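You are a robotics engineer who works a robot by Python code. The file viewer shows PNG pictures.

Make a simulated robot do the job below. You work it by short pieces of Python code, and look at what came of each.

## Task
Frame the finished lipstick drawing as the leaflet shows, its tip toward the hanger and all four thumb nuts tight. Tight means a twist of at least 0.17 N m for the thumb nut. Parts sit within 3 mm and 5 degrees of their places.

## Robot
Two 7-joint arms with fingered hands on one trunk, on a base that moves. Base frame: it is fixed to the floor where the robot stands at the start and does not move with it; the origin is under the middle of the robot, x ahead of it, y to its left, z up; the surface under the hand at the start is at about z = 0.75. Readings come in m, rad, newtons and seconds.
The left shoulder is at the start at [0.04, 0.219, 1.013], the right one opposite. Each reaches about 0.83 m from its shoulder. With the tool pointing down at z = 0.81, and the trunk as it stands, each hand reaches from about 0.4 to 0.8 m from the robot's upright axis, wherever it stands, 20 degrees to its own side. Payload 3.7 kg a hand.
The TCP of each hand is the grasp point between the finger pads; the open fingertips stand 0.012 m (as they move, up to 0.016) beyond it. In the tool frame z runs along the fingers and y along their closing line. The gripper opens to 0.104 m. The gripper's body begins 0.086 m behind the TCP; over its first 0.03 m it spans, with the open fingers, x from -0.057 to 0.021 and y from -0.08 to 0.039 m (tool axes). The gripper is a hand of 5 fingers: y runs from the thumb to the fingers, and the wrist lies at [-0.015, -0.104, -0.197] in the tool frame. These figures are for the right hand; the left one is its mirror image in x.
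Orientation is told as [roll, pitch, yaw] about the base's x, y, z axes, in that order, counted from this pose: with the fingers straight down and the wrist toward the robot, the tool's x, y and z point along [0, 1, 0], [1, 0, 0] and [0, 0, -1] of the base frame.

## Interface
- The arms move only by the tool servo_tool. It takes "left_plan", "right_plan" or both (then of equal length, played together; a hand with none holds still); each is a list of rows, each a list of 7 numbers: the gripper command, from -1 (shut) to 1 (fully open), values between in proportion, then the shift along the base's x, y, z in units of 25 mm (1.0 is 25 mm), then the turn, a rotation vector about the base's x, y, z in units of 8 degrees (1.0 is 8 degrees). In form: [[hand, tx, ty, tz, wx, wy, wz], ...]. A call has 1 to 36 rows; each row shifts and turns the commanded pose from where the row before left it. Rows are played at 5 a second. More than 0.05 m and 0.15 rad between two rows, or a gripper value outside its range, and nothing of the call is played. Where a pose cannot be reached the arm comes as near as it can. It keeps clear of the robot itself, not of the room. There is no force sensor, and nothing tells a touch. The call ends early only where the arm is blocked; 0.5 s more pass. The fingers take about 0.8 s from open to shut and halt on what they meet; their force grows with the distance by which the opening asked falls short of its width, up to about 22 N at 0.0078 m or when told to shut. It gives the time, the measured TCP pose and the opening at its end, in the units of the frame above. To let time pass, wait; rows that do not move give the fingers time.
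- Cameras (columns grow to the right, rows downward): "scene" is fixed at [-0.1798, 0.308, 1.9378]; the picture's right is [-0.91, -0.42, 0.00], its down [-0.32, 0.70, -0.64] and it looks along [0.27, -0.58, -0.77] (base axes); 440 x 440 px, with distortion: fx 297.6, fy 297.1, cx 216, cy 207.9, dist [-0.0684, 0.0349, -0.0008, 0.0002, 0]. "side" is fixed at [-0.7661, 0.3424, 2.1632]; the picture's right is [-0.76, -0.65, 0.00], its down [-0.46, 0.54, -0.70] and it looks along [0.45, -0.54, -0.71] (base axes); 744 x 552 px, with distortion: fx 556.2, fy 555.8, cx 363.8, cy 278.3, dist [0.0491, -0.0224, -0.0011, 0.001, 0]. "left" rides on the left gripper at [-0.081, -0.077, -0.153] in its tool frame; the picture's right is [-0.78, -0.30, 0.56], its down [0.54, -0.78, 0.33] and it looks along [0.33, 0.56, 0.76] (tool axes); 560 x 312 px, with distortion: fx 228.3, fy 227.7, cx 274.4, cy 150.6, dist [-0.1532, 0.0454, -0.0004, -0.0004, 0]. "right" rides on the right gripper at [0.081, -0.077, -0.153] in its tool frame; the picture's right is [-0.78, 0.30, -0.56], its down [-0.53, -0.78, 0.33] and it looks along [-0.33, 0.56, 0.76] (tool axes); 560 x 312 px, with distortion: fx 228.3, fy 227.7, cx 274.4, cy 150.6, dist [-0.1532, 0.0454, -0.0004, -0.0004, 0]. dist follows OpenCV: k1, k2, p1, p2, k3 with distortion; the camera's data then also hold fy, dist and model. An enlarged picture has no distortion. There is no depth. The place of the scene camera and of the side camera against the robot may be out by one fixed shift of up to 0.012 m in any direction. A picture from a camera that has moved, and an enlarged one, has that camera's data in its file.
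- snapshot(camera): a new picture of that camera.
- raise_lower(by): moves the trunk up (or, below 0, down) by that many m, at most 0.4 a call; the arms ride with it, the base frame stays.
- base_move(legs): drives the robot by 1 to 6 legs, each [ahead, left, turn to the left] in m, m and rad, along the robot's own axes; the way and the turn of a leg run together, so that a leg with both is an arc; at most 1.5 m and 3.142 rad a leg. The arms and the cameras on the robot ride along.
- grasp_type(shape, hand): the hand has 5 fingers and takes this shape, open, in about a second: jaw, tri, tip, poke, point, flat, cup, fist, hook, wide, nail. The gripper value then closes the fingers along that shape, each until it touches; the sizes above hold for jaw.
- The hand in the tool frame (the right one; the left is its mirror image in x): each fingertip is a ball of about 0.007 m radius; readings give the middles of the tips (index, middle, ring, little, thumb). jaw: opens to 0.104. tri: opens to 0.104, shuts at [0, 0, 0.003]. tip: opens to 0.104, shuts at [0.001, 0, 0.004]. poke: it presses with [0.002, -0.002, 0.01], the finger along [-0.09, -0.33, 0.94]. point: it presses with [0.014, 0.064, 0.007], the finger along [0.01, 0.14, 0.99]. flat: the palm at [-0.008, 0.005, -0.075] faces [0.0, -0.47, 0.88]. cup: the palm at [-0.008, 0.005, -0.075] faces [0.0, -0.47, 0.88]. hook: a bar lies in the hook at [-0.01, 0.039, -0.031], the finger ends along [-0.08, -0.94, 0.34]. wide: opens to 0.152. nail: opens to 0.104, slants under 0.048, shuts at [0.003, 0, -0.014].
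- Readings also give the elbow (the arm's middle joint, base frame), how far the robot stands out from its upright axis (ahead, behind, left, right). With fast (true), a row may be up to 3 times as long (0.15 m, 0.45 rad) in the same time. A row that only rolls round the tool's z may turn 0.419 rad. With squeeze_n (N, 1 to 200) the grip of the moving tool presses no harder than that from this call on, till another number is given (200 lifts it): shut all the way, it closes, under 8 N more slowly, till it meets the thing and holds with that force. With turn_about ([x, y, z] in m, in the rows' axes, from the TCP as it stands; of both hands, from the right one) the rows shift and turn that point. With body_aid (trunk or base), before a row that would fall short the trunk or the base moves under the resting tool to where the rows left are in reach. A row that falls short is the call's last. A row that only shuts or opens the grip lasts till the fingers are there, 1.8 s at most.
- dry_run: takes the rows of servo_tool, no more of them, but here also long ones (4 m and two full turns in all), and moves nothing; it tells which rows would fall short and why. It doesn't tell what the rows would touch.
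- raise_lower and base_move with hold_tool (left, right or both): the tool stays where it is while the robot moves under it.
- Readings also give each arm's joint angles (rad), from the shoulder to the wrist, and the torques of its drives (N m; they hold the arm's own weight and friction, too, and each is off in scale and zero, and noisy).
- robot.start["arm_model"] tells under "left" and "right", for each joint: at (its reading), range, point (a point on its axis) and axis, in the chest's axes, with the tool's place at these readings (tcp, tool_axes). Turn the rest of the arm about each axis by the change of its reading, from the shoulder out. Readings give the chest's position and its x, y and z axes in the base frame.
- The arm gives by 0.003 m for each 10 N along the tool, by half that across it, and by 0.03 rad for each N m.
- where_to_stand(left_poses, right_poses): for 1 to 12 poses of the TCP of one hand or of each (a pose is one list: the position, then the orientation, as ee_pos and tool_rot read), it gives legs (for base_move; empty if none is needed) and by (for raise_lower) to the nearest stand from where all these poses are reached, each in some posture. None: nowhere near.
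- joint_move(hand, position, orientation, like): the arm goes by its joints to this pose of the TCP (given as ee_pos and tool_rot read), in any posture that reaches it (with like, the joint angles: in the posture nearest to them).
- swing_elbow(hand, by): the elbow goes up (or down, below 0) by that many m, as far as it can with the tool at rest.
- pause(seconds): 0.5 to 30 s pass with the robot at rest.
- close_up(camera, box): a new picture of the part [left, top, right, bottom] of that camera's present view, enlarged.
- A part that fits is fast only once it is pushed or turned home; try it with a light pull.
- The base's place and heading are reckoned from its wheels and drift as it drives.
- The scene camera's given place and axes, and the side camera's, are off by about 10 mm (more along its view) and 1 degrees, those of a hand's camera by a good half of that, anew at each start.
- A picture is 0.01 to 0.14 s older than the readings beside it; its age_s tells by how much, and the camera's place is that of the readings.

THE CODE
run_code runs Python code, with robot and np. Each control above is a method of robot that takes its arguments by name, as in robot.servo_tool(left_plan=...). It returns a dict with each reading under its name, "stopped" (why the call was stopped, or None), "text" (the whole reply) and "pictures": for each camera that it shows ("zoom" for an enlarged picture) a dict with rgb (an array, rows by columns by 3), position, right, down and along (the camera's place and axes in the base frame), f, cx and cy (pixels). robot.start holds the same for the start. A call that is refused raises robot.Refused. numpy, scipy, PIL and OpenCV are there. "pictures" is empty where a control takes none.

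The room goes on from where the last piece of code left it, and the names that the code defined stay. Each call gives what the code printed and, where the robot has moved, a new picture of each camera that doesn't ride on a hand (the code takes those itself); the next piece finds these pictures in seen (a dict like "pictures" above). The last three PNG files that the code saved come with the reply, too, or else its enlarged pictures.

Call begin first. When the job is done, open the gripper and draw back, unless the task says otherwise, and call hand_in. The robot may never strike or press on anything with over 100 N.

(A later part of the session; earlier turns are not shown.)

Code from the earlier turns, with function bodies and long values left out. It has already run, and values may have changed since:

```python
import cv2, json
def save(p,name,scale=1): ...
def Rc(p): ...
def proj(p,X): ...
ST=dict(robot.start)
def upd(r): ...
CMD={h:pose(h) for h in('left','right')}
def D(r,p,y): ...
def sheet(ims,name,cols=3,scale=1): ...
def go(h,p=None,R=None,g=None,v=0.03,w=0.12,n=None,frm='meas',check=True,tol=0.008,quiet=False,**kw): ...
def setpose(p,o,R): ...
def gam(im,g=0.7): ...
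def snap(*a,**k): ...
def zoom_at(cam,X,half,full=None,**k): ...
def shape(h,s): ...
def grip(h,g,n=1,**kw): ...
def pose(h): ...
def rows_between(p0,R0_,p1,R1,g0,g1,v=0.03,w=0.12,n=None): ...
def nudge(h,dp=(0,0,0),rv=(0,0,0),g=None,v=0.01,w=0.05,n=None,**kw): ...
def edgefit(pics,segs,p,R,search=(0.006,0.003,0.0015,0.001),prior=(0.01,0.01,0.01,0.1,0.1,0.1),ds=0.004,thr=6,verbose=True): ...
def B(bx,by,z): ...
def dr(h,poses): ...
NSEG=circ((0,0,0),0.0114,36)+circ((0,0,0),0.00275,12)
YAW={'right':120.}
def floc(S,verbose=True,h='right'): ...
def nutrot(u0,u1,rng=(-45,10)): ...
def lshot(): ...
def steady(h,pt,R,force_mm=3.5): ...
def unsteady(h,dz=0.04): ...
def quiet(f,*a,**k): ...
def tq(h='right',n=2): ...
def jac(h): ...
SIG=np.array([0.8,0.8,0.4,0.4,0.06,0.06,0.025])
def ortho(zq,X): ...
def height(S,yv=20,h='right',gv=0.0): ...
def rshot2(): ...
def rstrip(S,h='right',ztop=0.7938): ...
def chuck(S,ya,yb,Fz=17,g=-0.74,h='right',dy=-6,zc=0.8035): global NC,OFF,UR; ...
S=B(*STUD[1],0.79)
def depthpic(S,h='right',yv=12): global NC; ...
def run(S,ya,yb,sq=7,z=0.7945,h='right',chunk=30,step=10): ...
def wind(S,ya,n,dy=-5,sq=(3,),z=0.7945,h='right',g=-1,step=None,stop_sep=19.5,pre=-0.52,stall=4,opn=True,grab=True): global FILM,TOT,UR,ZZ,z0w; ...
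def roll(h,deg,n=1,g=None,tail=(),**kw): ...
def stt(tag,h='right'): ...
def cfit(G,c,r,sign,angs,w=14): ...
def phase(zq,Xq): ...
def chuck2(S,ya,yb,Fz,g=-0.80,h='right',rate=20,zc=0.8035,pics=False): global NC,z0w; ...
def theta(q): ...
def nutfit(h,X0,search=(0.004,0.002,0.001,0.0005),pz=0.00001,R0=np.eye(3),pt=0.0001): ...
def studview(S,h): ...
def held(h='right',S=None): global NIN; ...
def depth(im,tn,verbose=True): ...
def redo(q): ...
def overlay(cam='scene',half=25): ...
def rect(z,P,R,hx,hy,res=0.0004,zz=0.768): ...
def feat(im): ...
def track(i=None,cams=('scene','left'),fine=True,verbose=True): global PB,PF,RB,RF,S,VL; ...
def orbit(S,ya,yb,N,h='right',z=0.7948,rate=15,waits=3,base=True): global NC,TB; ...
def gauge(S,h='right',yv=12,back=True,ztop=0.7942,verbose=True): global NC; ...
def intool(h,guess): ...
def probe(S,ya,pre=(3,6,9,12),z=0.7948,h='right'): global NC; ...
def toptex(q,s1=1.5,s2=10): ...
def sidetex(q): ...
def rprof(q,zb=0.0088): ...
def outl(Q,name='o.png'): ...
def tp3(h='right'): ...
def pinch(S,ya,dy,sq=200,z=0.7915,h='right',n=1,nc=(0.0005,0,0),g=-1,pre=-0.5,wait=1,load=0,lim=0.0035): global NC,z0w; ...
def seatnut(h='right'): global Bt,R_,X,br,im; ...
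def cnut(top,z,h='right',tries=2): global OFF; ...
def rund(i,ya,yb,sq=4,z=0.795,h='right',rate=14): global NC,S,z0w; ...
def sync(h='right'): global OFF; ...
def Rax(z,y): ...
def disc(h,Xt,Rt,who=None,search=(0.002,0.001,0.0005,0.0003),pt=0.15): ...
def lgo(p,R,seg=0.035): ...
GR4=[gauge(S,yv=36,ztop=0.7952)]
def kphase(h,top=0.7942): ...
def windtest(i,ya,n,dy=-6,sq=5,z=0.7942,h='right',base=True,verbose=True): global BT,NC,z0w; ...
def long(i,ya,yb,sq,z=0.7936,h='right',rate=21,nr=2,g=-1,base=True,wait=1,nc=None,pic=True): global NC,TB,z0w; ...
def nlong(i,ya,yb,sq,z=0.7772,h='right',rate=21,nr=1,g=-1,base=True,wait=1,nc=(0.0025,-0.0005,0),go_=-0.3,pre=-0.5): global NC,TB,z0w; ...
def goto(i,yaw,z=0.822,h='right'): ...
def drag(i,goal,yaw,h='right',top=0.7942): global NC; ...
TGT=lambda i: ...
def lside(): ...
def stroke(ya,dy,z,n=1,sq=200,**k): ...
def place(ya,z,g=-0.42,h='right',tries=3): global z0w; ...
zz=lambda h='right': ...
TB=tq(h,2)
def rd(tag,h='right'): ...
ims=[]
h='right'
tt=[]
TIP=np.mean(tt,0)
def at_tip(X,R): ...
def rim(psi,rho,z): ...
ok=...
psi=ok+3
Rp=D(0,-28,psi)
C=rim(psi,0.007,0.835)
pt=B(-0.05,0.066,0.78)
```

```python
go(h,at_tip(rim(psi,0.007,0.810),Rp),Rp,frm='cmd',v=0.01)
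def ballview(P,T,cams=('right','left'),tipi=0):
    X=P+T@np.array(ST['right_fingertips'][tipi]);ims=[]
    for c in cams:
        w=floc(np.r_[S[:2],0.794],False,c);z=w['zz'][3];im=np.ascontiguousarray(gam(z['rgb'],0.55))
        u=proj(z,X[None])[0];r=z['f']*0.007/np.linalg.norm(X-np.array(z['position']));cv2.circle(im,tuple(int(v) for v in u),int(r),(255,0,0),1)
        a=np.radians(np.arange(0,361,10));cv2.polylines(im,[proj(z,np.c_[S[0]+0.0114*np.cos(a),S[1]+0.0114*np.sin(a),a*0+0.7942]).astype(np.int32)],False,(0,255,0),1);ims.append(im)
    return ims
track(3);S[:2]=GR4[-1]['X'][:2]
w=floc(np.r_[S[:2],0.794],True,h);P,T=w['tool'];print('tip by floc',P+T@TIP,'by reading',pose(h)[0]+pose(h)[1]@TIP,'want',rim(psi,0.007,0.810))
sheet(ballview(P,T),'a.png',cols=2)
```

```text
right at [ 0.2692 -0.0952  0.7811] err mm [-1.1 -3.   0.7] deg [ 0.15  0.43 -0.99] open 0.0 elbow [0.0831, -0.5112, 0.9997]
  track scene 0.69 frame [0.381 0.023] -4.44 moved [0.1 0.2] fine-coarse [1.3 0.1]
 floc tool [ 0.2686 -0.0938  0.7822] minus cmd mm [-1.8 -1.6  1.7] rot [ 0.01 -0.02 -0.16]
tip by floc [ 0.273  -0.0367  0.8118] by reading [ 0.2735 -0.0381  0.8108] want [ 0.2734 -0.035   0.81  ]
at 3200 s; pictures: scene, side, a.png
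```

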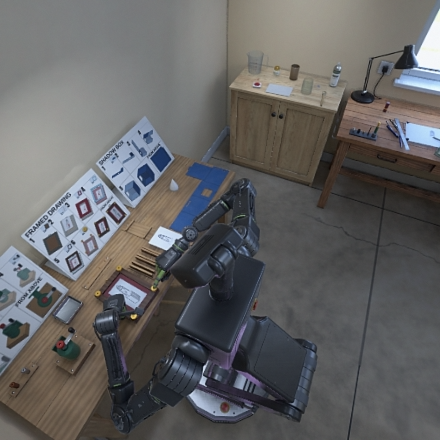

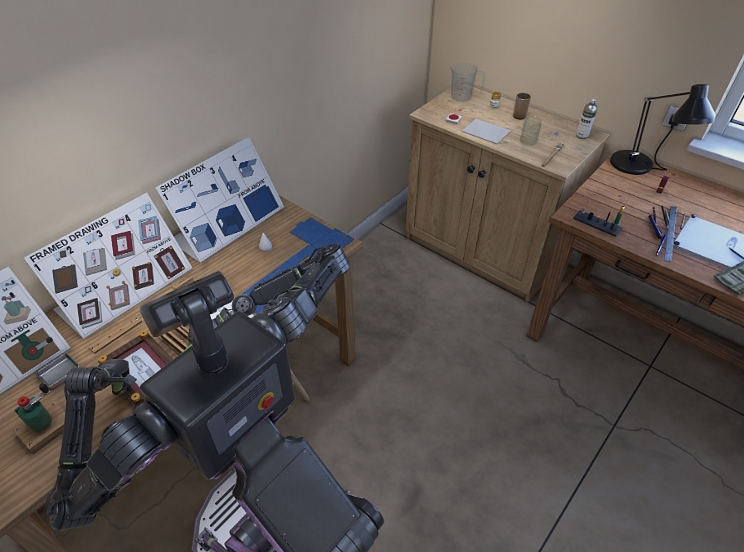

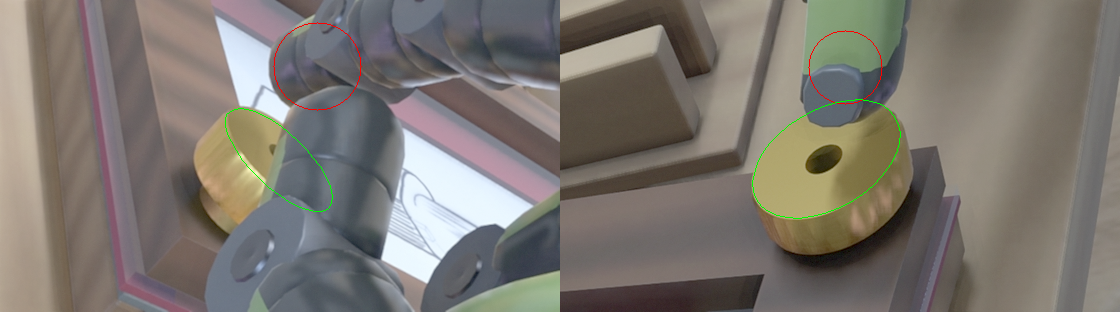

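```python
OFF=P-pose(h)[0]
def tipw(h='right',i=0):
    p,R=pose(h);return p+OFF+R@np.array(ST[h+'_fingertips'][i])
def ftip(dt,h='right'):
    J=jac(h);r=tipw(h)-OFF-pose(h)[0];Jp=J[:3]+np.cross(J[3:].T,r).T
    return np.linalg.lstsq(Jp.T/SIG[:,None],dt/SIG,rcond=None)[0]
et=np.array([np.cos(np.radians(psi)),np.sin(np.radians(psi)),0]);er=np.array([-et[1],et[0],0])
def rd2(tag):
    F=ftip(np.array(ST[h+'_joint torques'])-TB);X=tipw()-np.r_[S[:2],0.7942];c=CMD[h][0]+OFF+CMD[h][1]@TIP-np.r_[S[:2],0.7942]
    print('%-6s cmd t%.1f r%.1f z%.1f | tip t%.1f r%.1f z%.1f | Ft %.1f Fr %.1f Fz %.1f'%(tag,c@et*1e3,c@er*1e3,c[2]*1e3,X@et*1e3,X@er*1e3,X[2]*1e3,F@et,F@er,F[2]),(np.array(ST[h+'_fingertips'][0])*1000).round(1));return F
print(SIG)
U0,I0=lside()
nudge(h,(0,0,-0.003),v=0.004,quiet=True);TB=tq(h,2);rd2('free');ims=[]
for k in range(12):
    nudge(h,(0,0,-0.002),v=0.004,quiet=True,tol=0.03);F=rd2('dn%d'%k)
    if F[2]<-20: break
ims+=[lshot(),gam(zoom_at('right',S[None],47)['rgb'],0.6)]
sheet(ims,'a.png',cols=2)
```

```text
[0.8   0.8   0.4   0.4   0.06  0.06  0.025]
free   cmd t1.2 r8.0 z13.9 | tip t-1.8 r6.5 z14.4 | Ft 0.6 Fr 0.1 Fz -0.3 [13.8 63.   0. ]
dn0    cmd t1.2 r8.0 z11.9 | tip t-1.0 r5.0 z12.4 | Ft 0.1 Fr -0.3 Fz -0.4 [13.8 63.   0. ]
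dn1    cmd t1.2 r8.0 z9.9 | tip t-1.5 r5.9 z10.9 | Ft -3.4 Fr 0.4 Fz 1.6 [13.8 63.   0. ]
dn2    cmd t1.2 r8.0 z7.9 | tip t-1.9 r5.7 z8.2 | Ft -3.4 Fr 0.3 Fz 1.2 [13.8 63.   0. ]
dn3    cmd t1.2 r8.0 z5.9 | tip t-1.4 r5.8 z7.7 | Ft -1.1 Fr 0.2 Fz -1.2 [13.8 63.   0. ]
dn4    cmd t1.2 r8.0 z3.9 | tip t-1.2 r6.9 z6.7 | Ft -0.1 Fr 0.1 Fz -2.7 [13.9 63.1 -0.3]
dn5    cmd t1.2 r8.0 z1.9 | tip t-1.2 r6.9 z7.5 | Ft 1.7 Fr 0.1 Fz -3.7 [13.8 63.8 -1.2]
dn6    cmd t1.2 r8.0 z-0.1 | tip t-0.2 r6.0 z6.9 | Ft 2.3 Fr 0.3 Fz -5.4 [13.3 65.  -0.7]
dn7    cmd t1.2 r8.0 z-2.1 | tip t0.3 r6.7 z5.1 | Ft 4.2 Fr 0.3 Fz -7.1 [13.3 65.  -0.7]
dn8    cmd t1.2 r8.0 z-4.1 | tip t0.3 r8.5 z5.0 | Ft 5.8 Fr 0.3 Fz -9.1 [14.3 65.6 -1.3]
dn9    cmd t1.2 r8.0 z-6.1 | tip t1.8 r8.6 z5.7 | Ft 7.1 Fr -0.1 Fz -10.9 [13.3 66.7 -1.7]
dn10   cmd t1.2 r8.0 z-8.1 | tip t-0.1 r6.8 z5.4 | Ft 8.2 Fr 0.1 Fz -11.5 [13.3 66.7 -1.7]
dn11   cmd t1.2 r8.0 z-10.1 | tip t1.0 r7.5 z4.8 | Ft 9.8 Fr 0.4 Fz -13.8 [13.3 66.7 -1.7]
at 3212 s; pictures: scene, side, a.png
```

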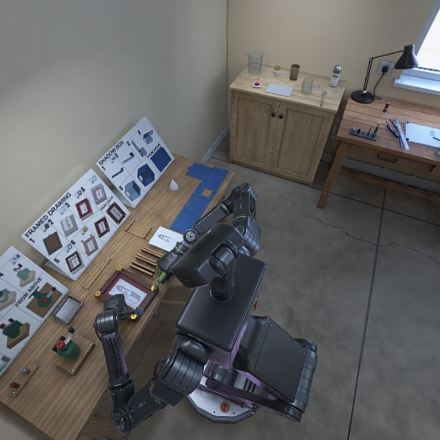

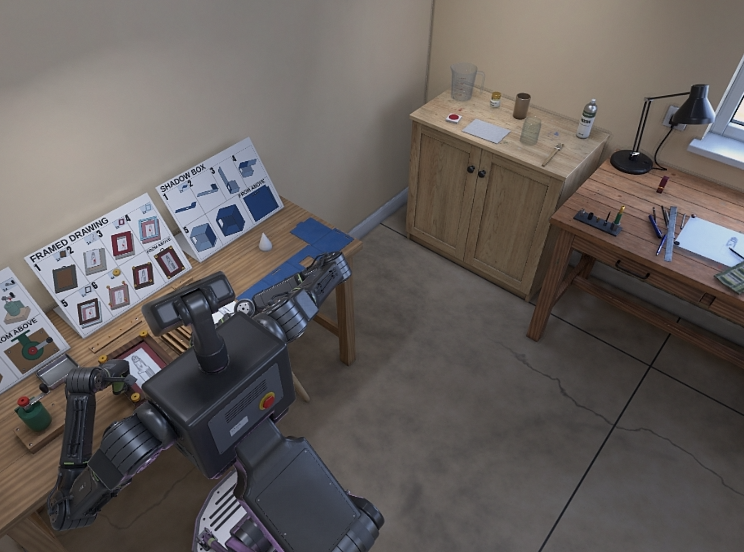

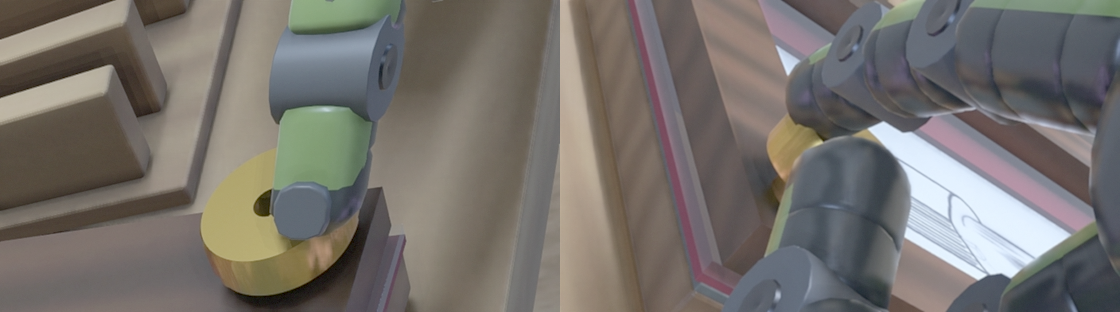

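```python
ims=[]
for k in range(8):
    nudge(h,et*0.0015+[0,0,-0.002],v=0.004,quiet=True,tol=0.04);F=rd2('p%d'%k);X=tipw()-np.r_[S[:2],0.7942]
    if k%2: ims.append(lshot())
    if np.linalg.norm(F)>34 or X@et>0.006 or X[2]<0.001 or np.linalg.norm(X[:2])>0.011: break
ims.append(lshot())
print(ST['right_joint torques'])
U1,I1=lside();print(nutrot(U0,U1))
sheet(ims,'a.png',cols=2)
```

```text
p0     cmd t2.7 r8.0 z-12.1 | tip t3.6 r8.8 z4.4 | Ft 9.9 Fr 0.5 Fz -12.9 [14.2 67.7 -2.2]
p1     cmd t4.2 r8.0 z-14.1 | tip t3.5 r9.6 z3.0 | Ft 10.9 Fr 0.3 Fz -14.0 [14.8 66.8 -3.2]
p2     cmd t5.7 r8.0 z-16.1 | tip t4.5 r14.6 z-5.5 | Ft 5.7 Fr -2.9 Fz -6.3 [16.5 64.2 -1.4]
[7.08, 3.11, 4.03, 1.0, -0.05, 1.0, -0.11]
(np.float64(-27.5), np.float32(0.27), np.float32(0.19))
at 3215 s; pictures: scene, side, a.png
```

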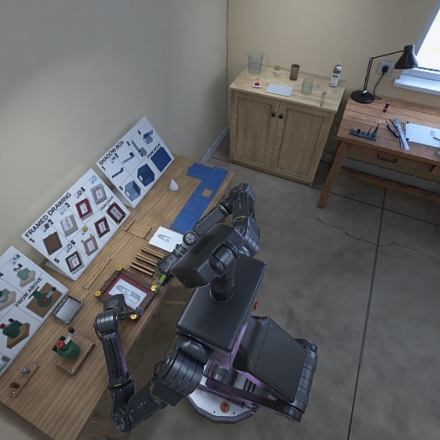

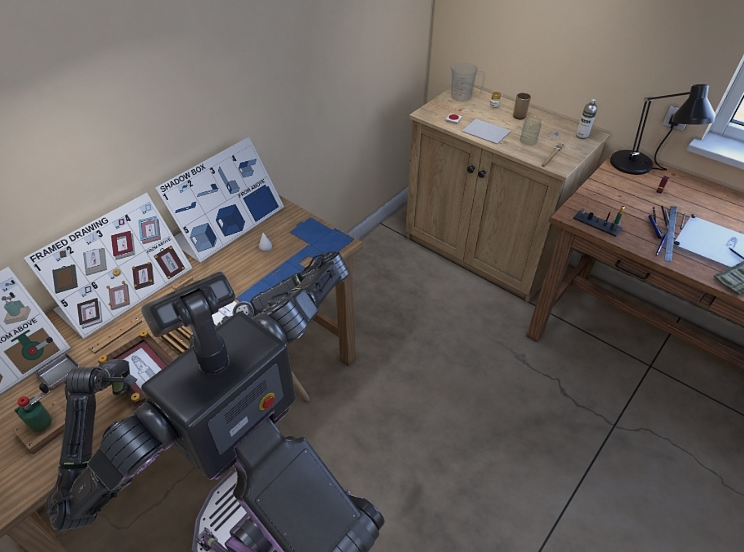

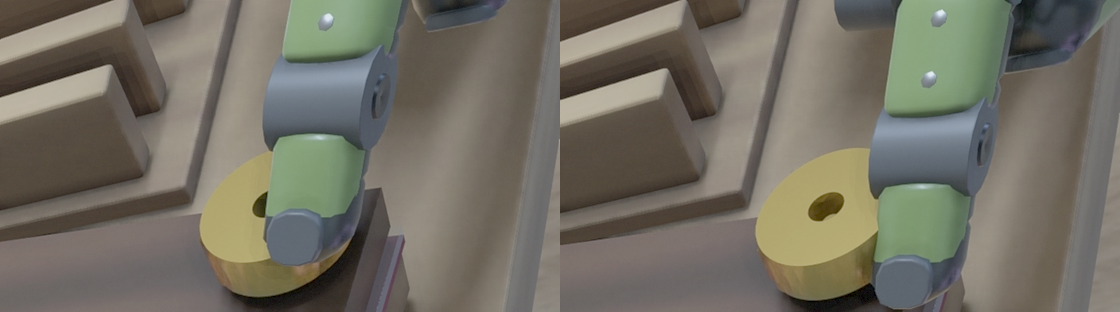

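```python
nudge(h,-et*0.004+er*0.002+[0,0,0.012],v=0.006,quiet=True,tol=0.04);nudge(h,[0,0,0.022],v=0.01,quiet=True,tol=0.04)
go(h,at_tip(rim(psi,0.007,0.810),Rp),Rp,frm='cmd',v=0.01,quiet=True);rd2('up')
U1,I1=lside();print(nutrot(U0,U1,(-60,20)));track(3)
def ushow(us):
    return np.vstack([np.clip(gam(u[3].astype(np.uint8),0.6),0,255) for u in us])
a=cv2.resize(ushow([U0,U1]),None,fx=2,fy=3);b=cv2.resize(np.vstack([(u[1]*2000+128).astype(np.uint8) for u in (U0,U1)]),None,fx=2,fy=3)
sheet([np.hstack([I0,I1]),a,np.dstack([b]*3)],'a.png',cols=1)
```

```text
up     cmd t1.2 r8.0 z16.9 | tip t-1.2 r6.0 z17.6 | Ft 0.3 Fr -0.0 Fz -0.7 [14.3 63.1  0.3]
(np.float64(3.5), np.float32(0.44), np.float32(0.34))
  track scene 0.69 frame [0.381  0.0234] -4.53 moved [-0.   0.3] fine-coarse [1.2 0.2]
at 3218 s; pictures: scene, side, a.png
```

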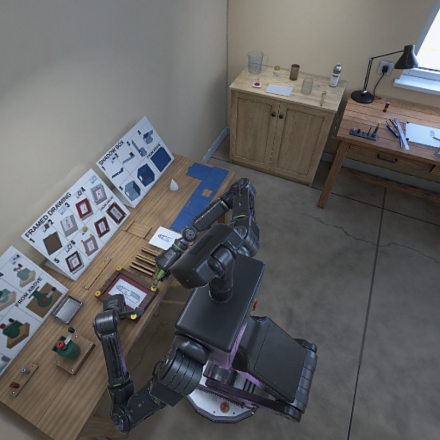

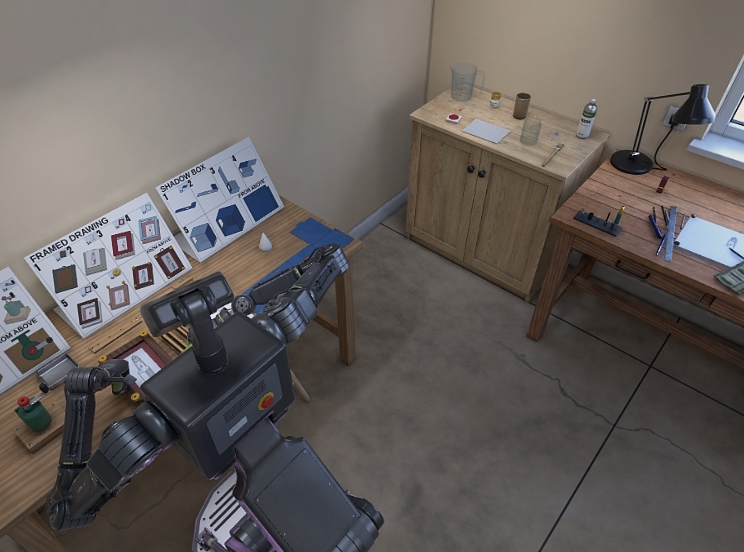

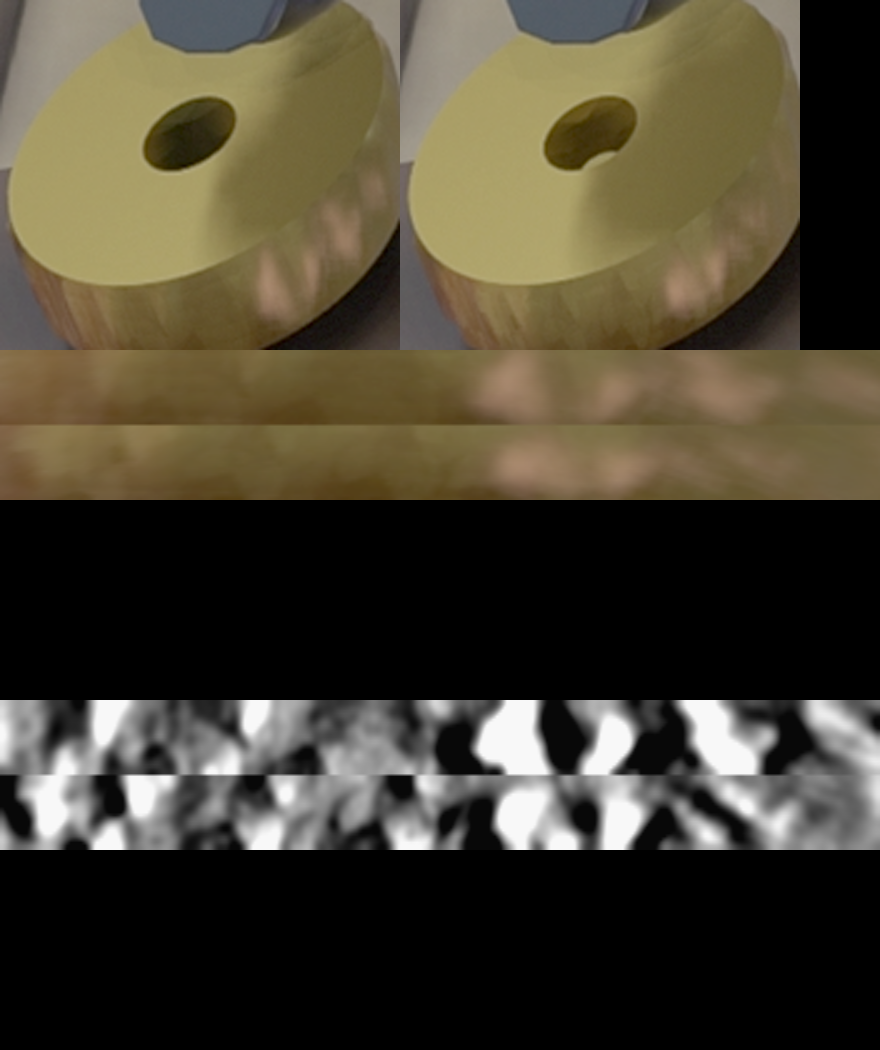

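```python
nudge(h,[0,0,0.045],v=0.02,quiet=True)
unsteady('left',0.06);lgo([0.35,0.185,0.885],D(0,0,-50))
shape(h,'flat');upd(robot.pause(seconds=1.5));nudge(h,[0,0,0.004],v=0.02,quiet=True)
print((np.array(ST['right_fingertips'])*1000).round(1).tolist(),pose(h)[0])
P,T=pose(h);X=P+T@np.array([0,0.045,-0.05])
ims=[gam(zoom_at('left',X[None],150)['rgb'],0.55),gam(zoom_at('right',X[None],110)['rgb'],0.55),zoom_at('scene',X[None],45)['rgb'],gam(snap('right')['rgb'],0.6)]
sheet(ims,'a.png',cols=2)
```

```text
left at [0.3485 0.1851 0.8841] elbow [0.1364, 0.418, 0.8778] [0.474, 0.392, 0.491, 0.581]
[[11.7, 95.2, -22.3], [-10.8, 106.6, -19.9], [-33.2, 96.9, -24.6], [-54.9, 75.4, -35.5], [39.7, 55.8, -47.7]] [ 0.2719 -0.0957  0.8291]
at 3227 s; pictures: scene, side, a.png
```

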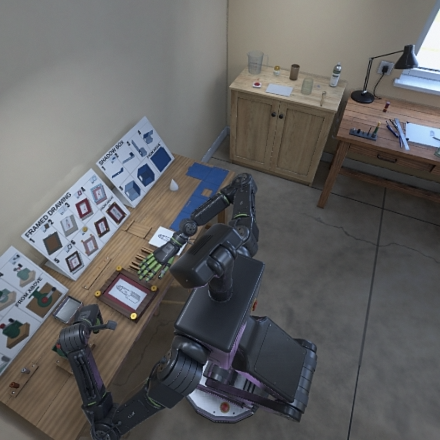

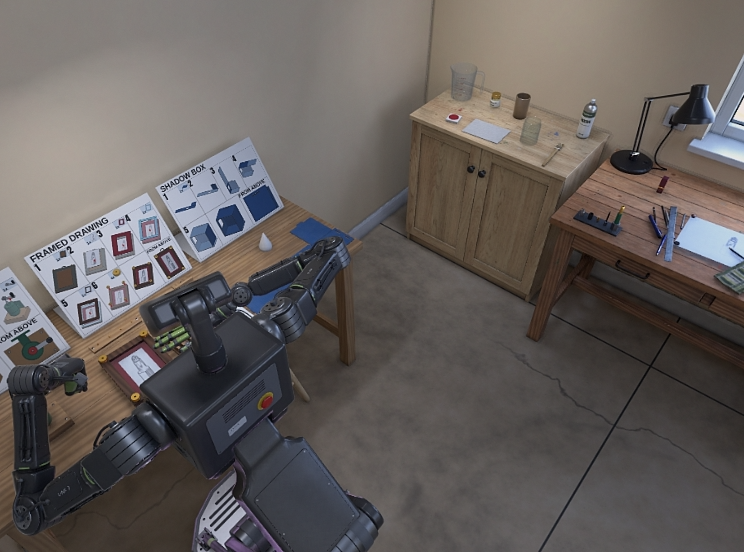

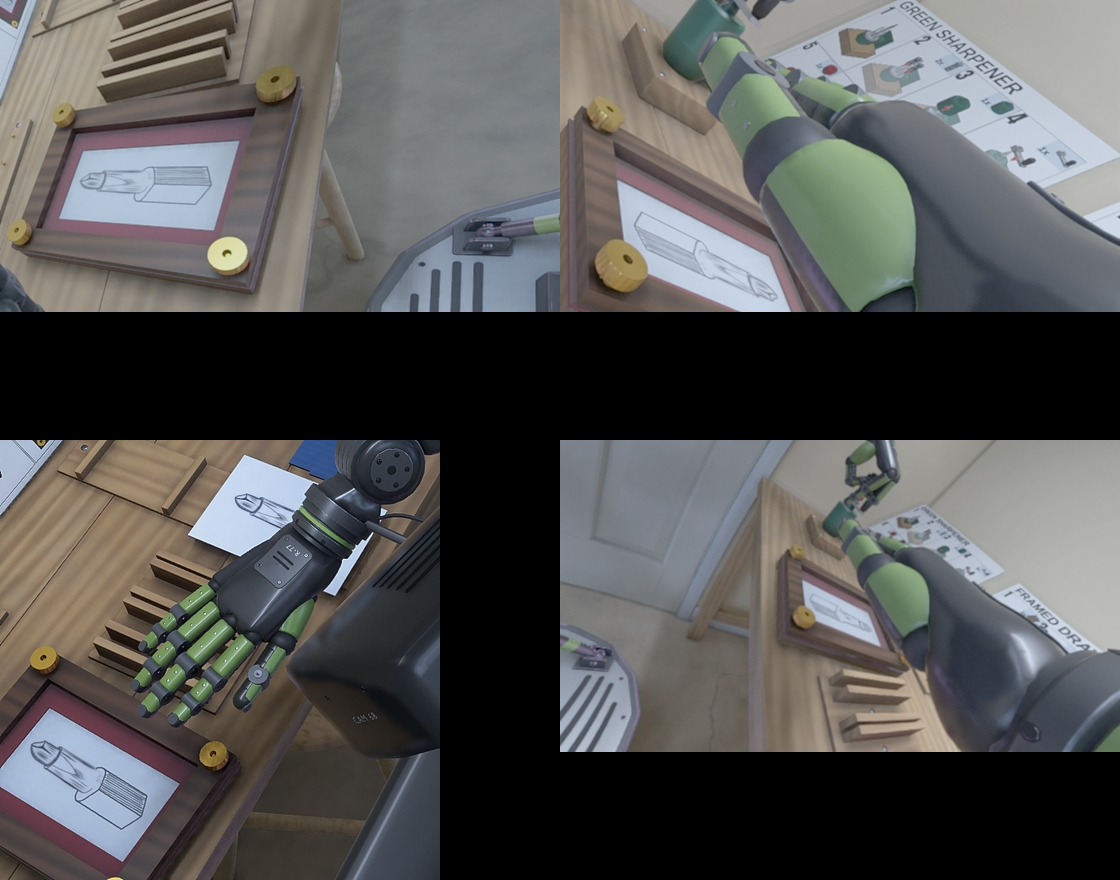

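```python
shape(h,'fist');upd(robot.pause(seconds=1.5))
go(h,[0.33,-0.03,0.85],D(0,0,20),frm='cmd',v=0.03);YAW[h]=20
go(h,[0.34,0.0,0.815],D(0,0,20),frm='cmd',v=0.02)
print((np.array(ST['right_fingertips'])*1000).round(1).tolist())
def both(X,half=(70,70),cams=('left','right')):
    out={}
    for c in cams:
        w=floc(X,False,c);f=w['full'];z=zoom_at(c,X[None],half[c=='right'],full=f);setpose(z,np.array(f['position']),Rc(f));out[c]=z;out[c+'_tool']=w['tool']
    return out
P,T=pose(h);V=both(P+T@np.array([-0.005,0.01,-0.03]))
P,T=V['right_tool'];print(P-pose(h)[0])
ims=[]
for c in('left','right'):
    z=V[c];im=np.ascontiguousarray(gam(z['rgb'],0.5));im=cv2.resize(im,None,fx=2,fy=2,interpolation=cv2.INTER_CUBIC)
    for t in ST['right_fingertips']:
        u=proj(z,(P+T@np.array(t))[None])[0]*2;cv2.circle(im,tuple(int(v) for v in u),4,(255,0,0),-1)
    u=proj(z,P[None])[0]*2;cv2.circle(im,tuple(int(v) for v in u),4,(0,255,255),-1);ims.append(im)
sheet(ims,'a.png',cols=1)
```

```text
right at [ 0.3329 -0.032   0.8501] err mm [ 2.9 -2.   0.1] deg [ 0.03  0.07 -1.18] open 0.0 elbow [0.2483, -0.3721, 0.994]
right at [ 0.3412 -0.0005  0.8151] err mm [ 1.2 -0.5  0.1] deg [-0.18  0.18 -1.06] open 0.0 elbow [0.2553, -0.3401, 0.9761]
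[[5.3, -4.6, -58.6], [-9.8, -6.5, -57.2], [-23.7, -10.1, -62.8], [-36.6, -10.0, -67.1], [19.5, 17.7, -19.1]]
[-0.0003  0.0016  0.0004]
at 3232 s; pictures: scene, side, a.png
```

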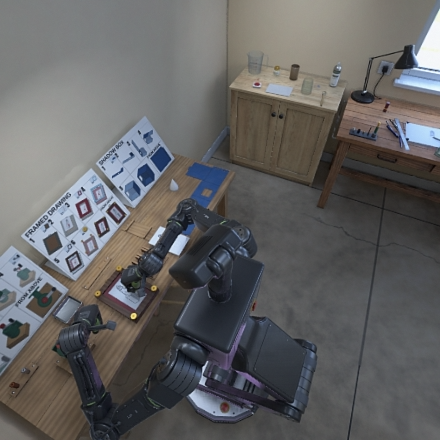

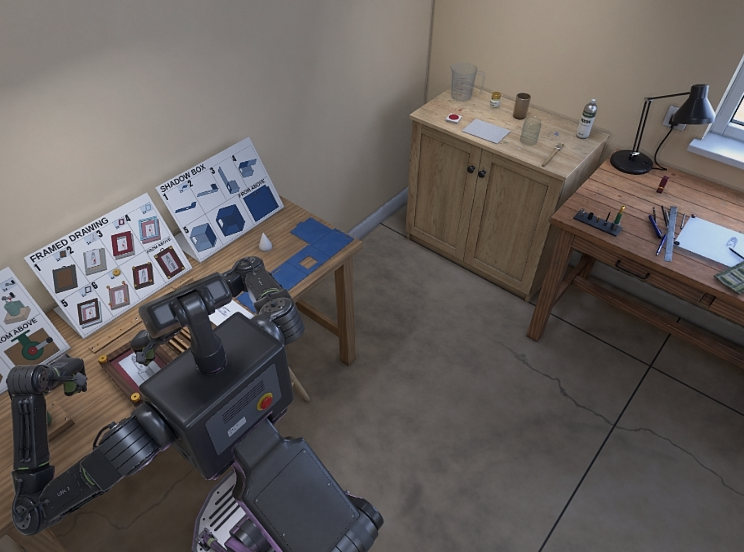

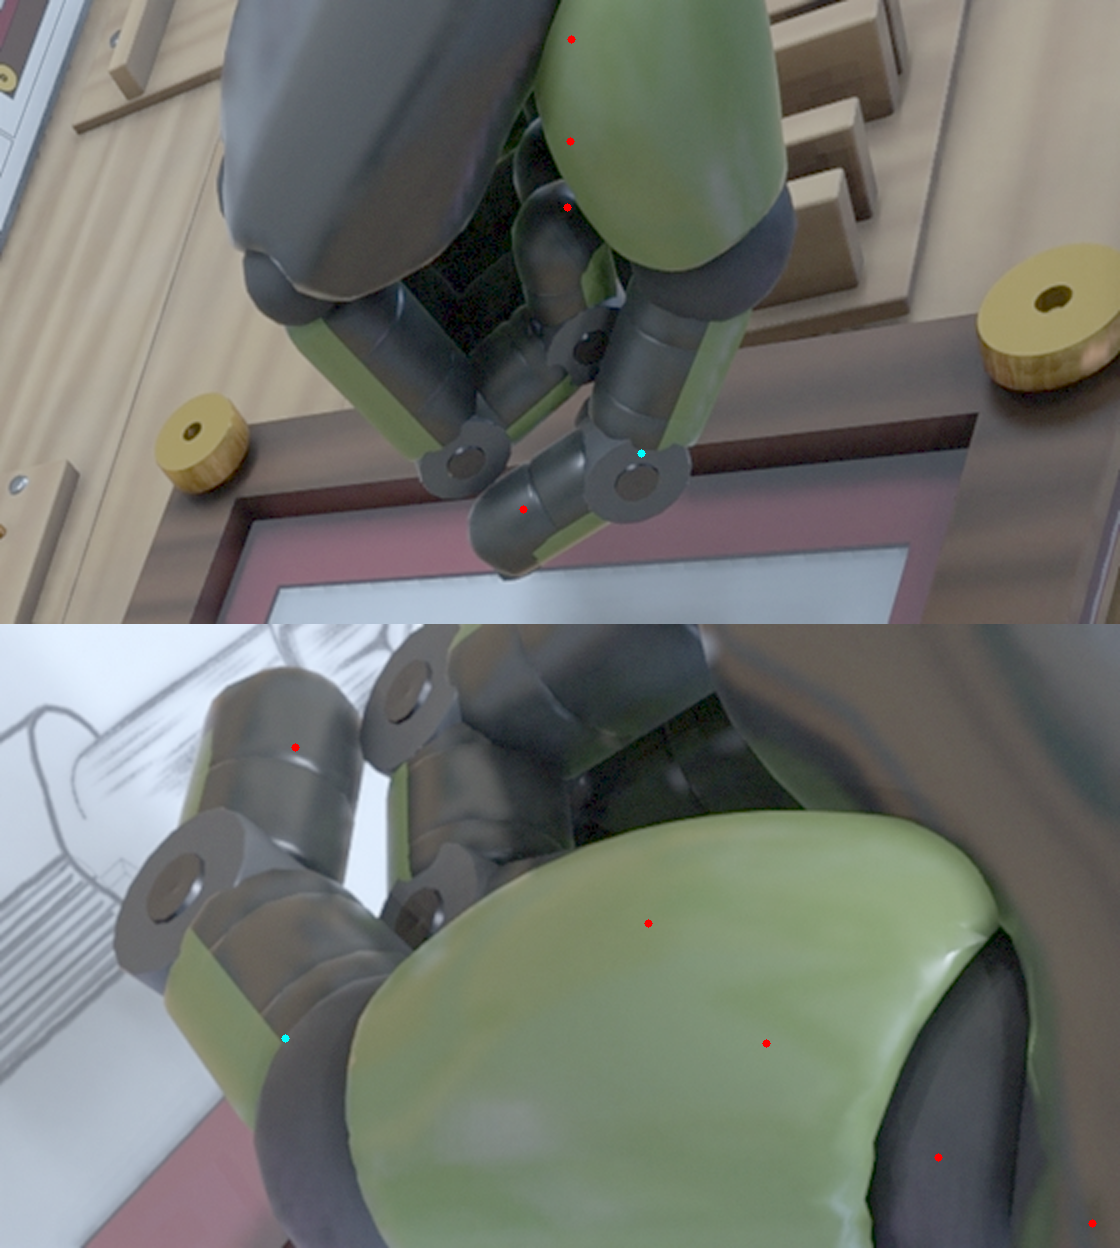

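```python
def ray(z,u):
    d=np.array(z['along'])+np.array(z['right'])*(u[0]-z['cx'])/z['f']+np.array(z['down'])*(u[1]-z['cy'])/z['f'];return np.array(z['position']),d/np.linalg.norm(d)
def tri2(rs):
    A=sum(np.eye(3)-np.outer(d,d) for o,d in rs);b=sum((np.eye(3)-np.outer(d,d))@o for o,d in rs);X=np.linalg.solve(A,b)
    return X,[round(1000*np.linalg.norm(np.cross(X-o,d)),1) for o,d in rs]
for n,a,b in[('PIP',(466,463),(408,66)),('DIP',(590,347),(420,288)),('thumb IP',(637,482),(175,264))]:
    X,e=tri2([ray(V['left'],np.array(a)/2),ray(V['right'],np.array(b)/2)]);print(n,(T.T@(X-P)*1000).round(1),e)
```

```text
PIP [ 15.4  23.2 -30. ] [np.float64(0.3), np.float64(0.3)]
DIP [ 11.2  -1.  -37.2] [np.float64(0.5), np.float64(0.5)]
thumb IP [ 25.3  -1.8 -19.5] [np.float64(0.8), np.float64(0.8)]
at 3232 s; pictures: none, as the robot has not moved
```

```python
VV=[];ims=[]
for yw in (75,115,155):
    R=D(0,0,yw);p=np.array([0.335,0.0,0.835])-R@np.array([-0.017,0.022,-0.028])
    go(h,p,R,frm='cmd',v=0.03,w=0.14,quiet=True);YAW[h]=yw
    P,T=pose(h);V=both(P+T@np.array([-0.015,0.02,-0.033]),half=(55,70));VV.append(V);print(((V['right_tool'][0]-P)*1000).round(1))
    P,T=V['right_tool'];z=V['left'];im=np.ascontiguousarray(gam(z['rgb'],0.45));im=cv2.resize(im,None,fx=2,fy=2,interpolation=cv2.INTER_CUBIC)
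    for t in [(8,23.2,-30),(-9.5,25,-26),(-25.5,19.5,-31)]:
        u=proj(z,(P+T@np.array(t)/1000)[None])[0]*2;cv2.circle(im,tuple(int(v) for v in u),4,(255,0,0),-1)
    ims.append(im)
sheet(ims,'a.png',cols=1)
```

```text
[-0.   2.   0.2]
[-0.2  1.   1.6]
[-0.8  2.1  1.2]
at 3238 s; pictures: scene, side, a.png
```

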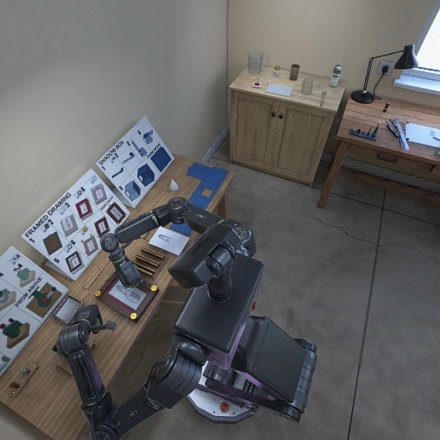

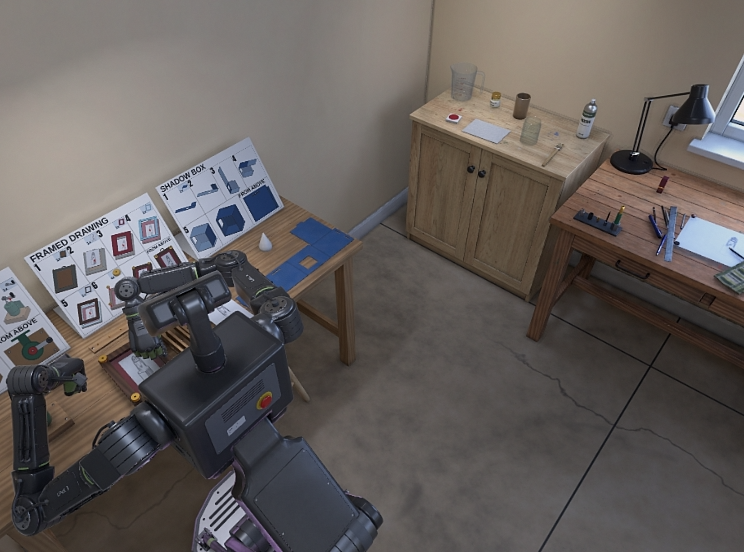

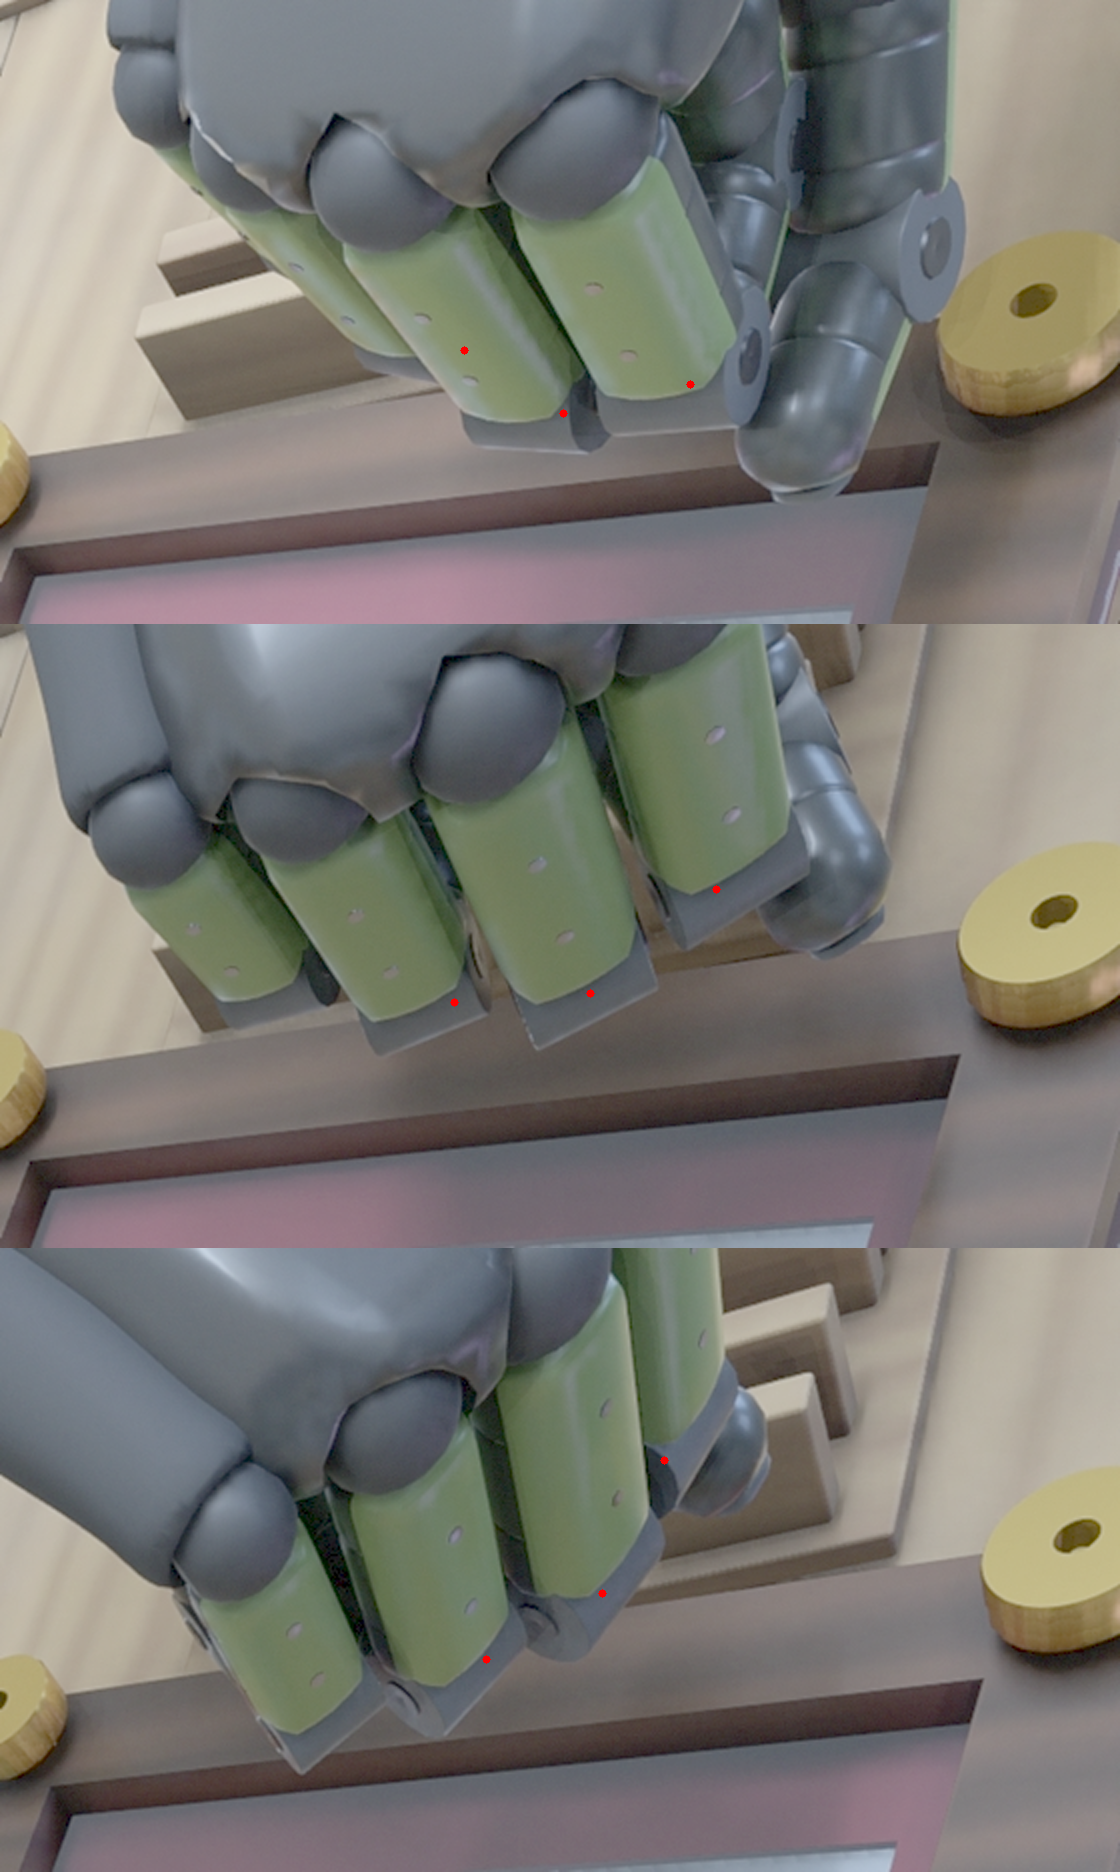

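```python
obs={'i1':{0:(593,289),1:(715,110)},'i2':{0:(628,356),1:(731,191),2:(703,91)},'m1':{0:(421,319),1:(537,240),2:(605,160)},'m2':{0:(470,381),1:(565,313),2:(617,251)},
'r1':{0:(295,268),1:(356,292),2:(456,287)},'r2':{0:(348,320),1:(391,349),2:(471,359)},'l1':{1:(193,305),2:(294,383)},'l2':{1:(231,348),2:(317,431)}}
RV={}
for n,o in obs.items():
    rs=[]
    for k,u in o.items():
        P,T=VV[k]['right_tool'];a,d=ray(VV[k]['left'],np.array(u)/2);rs.append((T.T@(a-P),T.T@d))
    X,e=tri2(rs);RV[n]=X*1000;print(n,(X*1000).round(1),e)
for f in 'imrl':
    d=RV[f+'2']-RV[f+'1'];print(f,d.round(1),np.linalg.norm(d).round(1))
```

```text
i1 [ 11.1  38.1 -63.6] [np.float64(0.2), np.float64(0.2)]
i2 [ 10.   33.7 -48.8] [np.float64(0.9), np.float64(0.8), np.float64(0.9)]
m1 [-10.7  38.7 -60.8] [np.float64(1.0), np.float64(0.9), np.float64(1.0)]
m2 [-10.6  35.6 -46.2] [np.float64(0.9), np.float64(0.8), np.float64(0.9)]
r1 [-31.1  33.2 -62.9] [np.float64(0.9), np.float64(0.8), np.float64(0.9)]
r2 [-30.7  29.6 -49.5] [np.float64(0.8), np.float64(0.7), np.float64(0.8)]
l1 [-49.5  22.4 -65.7] [np.float64(0.2), np.float64(0.2)]
l2 [-48.5  19.9 -55.1] [np.float64(0.3), np.float64(0.3)]
i [-1.  -4.4 14.9] 15.5
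m [ 0.  -3.1 14.6] 14.9
r [ 0.4 -3.6 13.4] 13.9
l [ 1.  -2.4 10.6] 10.9
at 3238 s; pictures: none, as the robot has not moved
```

```python
track(3);S[:2]=GR4[-1]['X'][:2]
TIP=np.array([-0.0198,0.0155,-0.031]);RO,PI=11,-10
def RR(y): return D(RO,PI,y)
def cpw(h='right'):
    p,R=pose(h);return p+OFF+R@TIP
def fcp(dt,h='right'):
    J=jac(h);r=pose(h)[1]@TIP;Jp=J[:3]+np.cross(J[3:].T,r).T
    return np.linalg.lstsq(Jp.T/SIG[:,None],dt/SIG,rcond=None)[0]
def arc(y0,y1,z,step=10):
    n=max(1,int(np.ceil(abs(y1-y0)/step)));return [(np.r_[S[:2],z]-OFF-RR(y)@TIP,RR(y)) for y in np.linspace(y0,y1,n+1)[1:]]
OFF=np.array([-0.0005,0.0015,0.001])
go(h,np.r_[S[:2],0.835]-OFF-RR(140)@TIP,RR(140),frm='cmd',v=0.03,w=0.12);YAW[h]=140
dr(h,arc(140,40,0.80))
go(h,np.r_[S[:2],0.812]-OFF-RR(140)@TIP,RR(140),frm='cmd',v=0.015,quiet=True)
def resync(h='right'):
    global OFF
    w=floc(np.r_[S[:2],0.794],False,h);P,T=w['tool'];p,R=pose(h);OFF=P+T@TIP-(p+R@TIP);return w
w=resync();print(OFF,(cpw()-np.r_[S[:2],0.7942])*1000)
sheet([gam(w['full']['rgb'],0.55),gam(w['zz'][3]['rgb'],0.55),lshot(),zoom_at('scene',S[None],45)['rgb']],'a.png',cols=2)
```

```text
track left 0.91 frame [0.381  0.0231] -4.55 moved [-0.  -0.2] fine-coarse [ 1.6 -0.7]
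right at [ 0.2714 -0.0659  0.8066] err mm [-1.1 -1.1  1.5] deg [-0.29 -0.25 -0.96] open 0.0 elbow [0.2488, -0.3642, 0.993]
10 every row is in reach
right fingertips at the last pose, as now bent (base frame): [[0.252, -0.042, 0.826], [0.261, -0.055, 0.822], [0.268, -0.068, 0.824], [0.276, -0.079, 0.826], [0.261, -0.007, 0.795]]
[0.0011 0.001  0.0009] [ 2.5716 -1.7144 20.6069]
at 3240 s; pictures: scene, side, a.png
```

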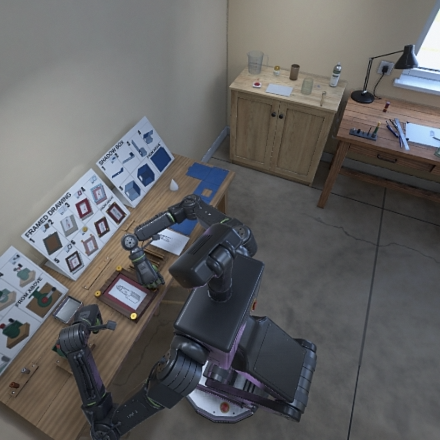

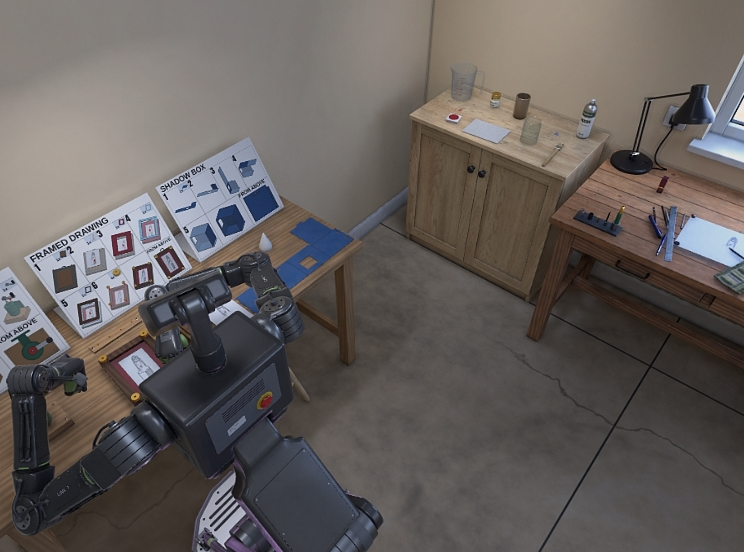

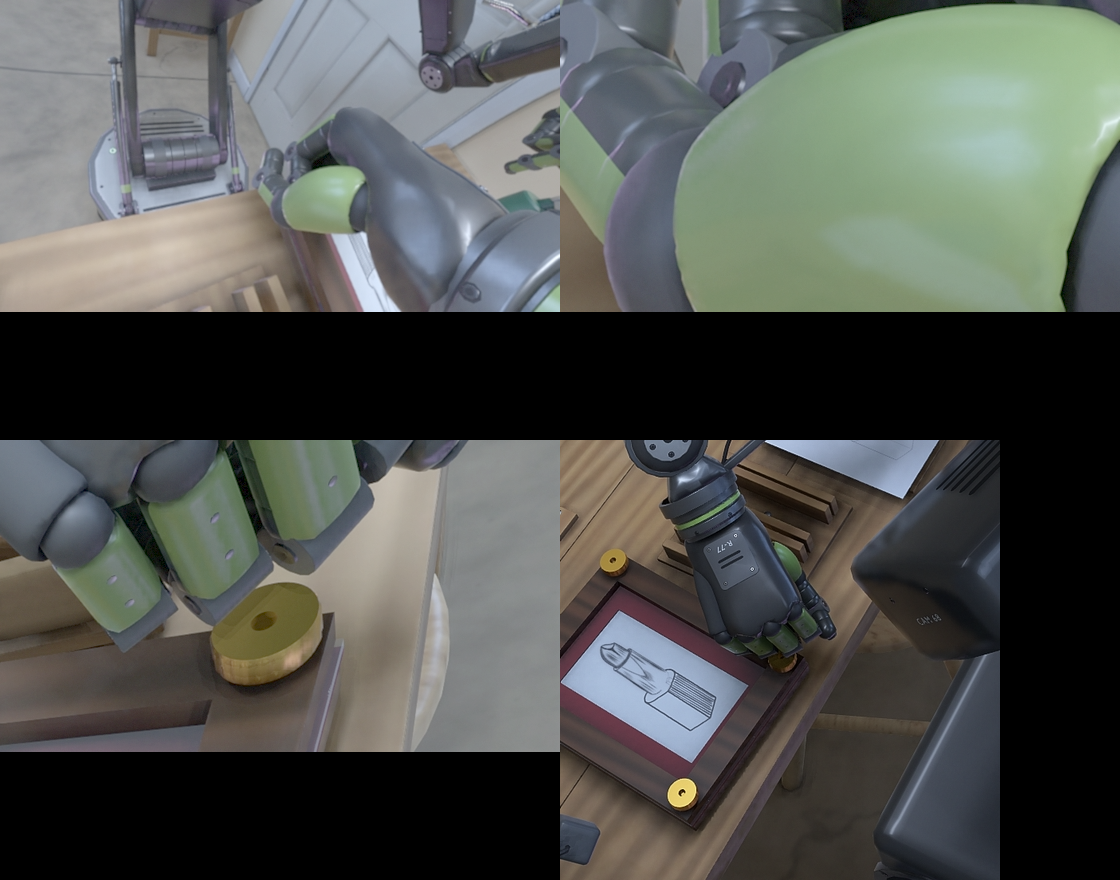

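```python
OFF=np.array([0.0,0.0015,0.001])
def center(z,tries=2,v=0.006):
    for i in range(tries):
        e=np.r_[S[:2],z]-cpw()
        if np.abs(e).max()<0.0007: break
        nudge(h,e*0.85,v=v,quiet=True)
center(0.8055,3);print((cpw()-np.r_[S[:2],0.7942])*1000)
def rivets(show=True,names=('i1','i2','m1','m2','r1','r2','l1','l2')):
    w=floc(np.r_[S[:2],0.805],False,'left');z=w['zz'][3];p,R=pose(h);im=np.ascontiguousarray(gam(z['rgb'],0.5))
    Xq,_=edgefit([z],NSEG,np.r_[S[:2],0.7942],np.eye(3),search=(0.002,0.001,0.0005),prior=(0.002,0.002,0.00001,0.0001,0.0001,0.0001),ds=0.001,thr=3,verbose=False)
    W=np.array([p+OFF+R@RV[n]/1000 for n in names]);U=proj(z,W);im=cv2.resize(im,None,fx=2,fy=2,interpolation=cv2.INTER_CUBIC)
    for u in U*2: cv2.circle(im,tuple(int(v) for v in u),3,(255,0,0),-1)
    for t in [(-10.4,25.3,-26.5),(-29.8,19.5,-31.3)]:
        u=proj(z,(p+OFF+R@np.array(t)/1000)[None])[0]*2;cv2.circle(im,tuple(int(v) for v in u),3,(0,255,255),-1)
    a=np.radians(np.arange(0,361,10));cv2.polylines(im,[(2*proj(z,np.c_[S[0]+0.0114*np.cos(a),S[1]+0.0114*np.sin(a),a*0+0.7942])).astype(np.int32)],False,(0,255,0),1)
    print('nut-S',((Xq-S)[:2]*1000).round(1));return im,z,W
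im,zq,W=rivets();save({'rgb':im},'a.png')
```

```text
[ 0.6482 -0.6177 11.6652]
nut-S [-0.1  0.4]
at 3241 s; pictures: scene, side, a.png
```

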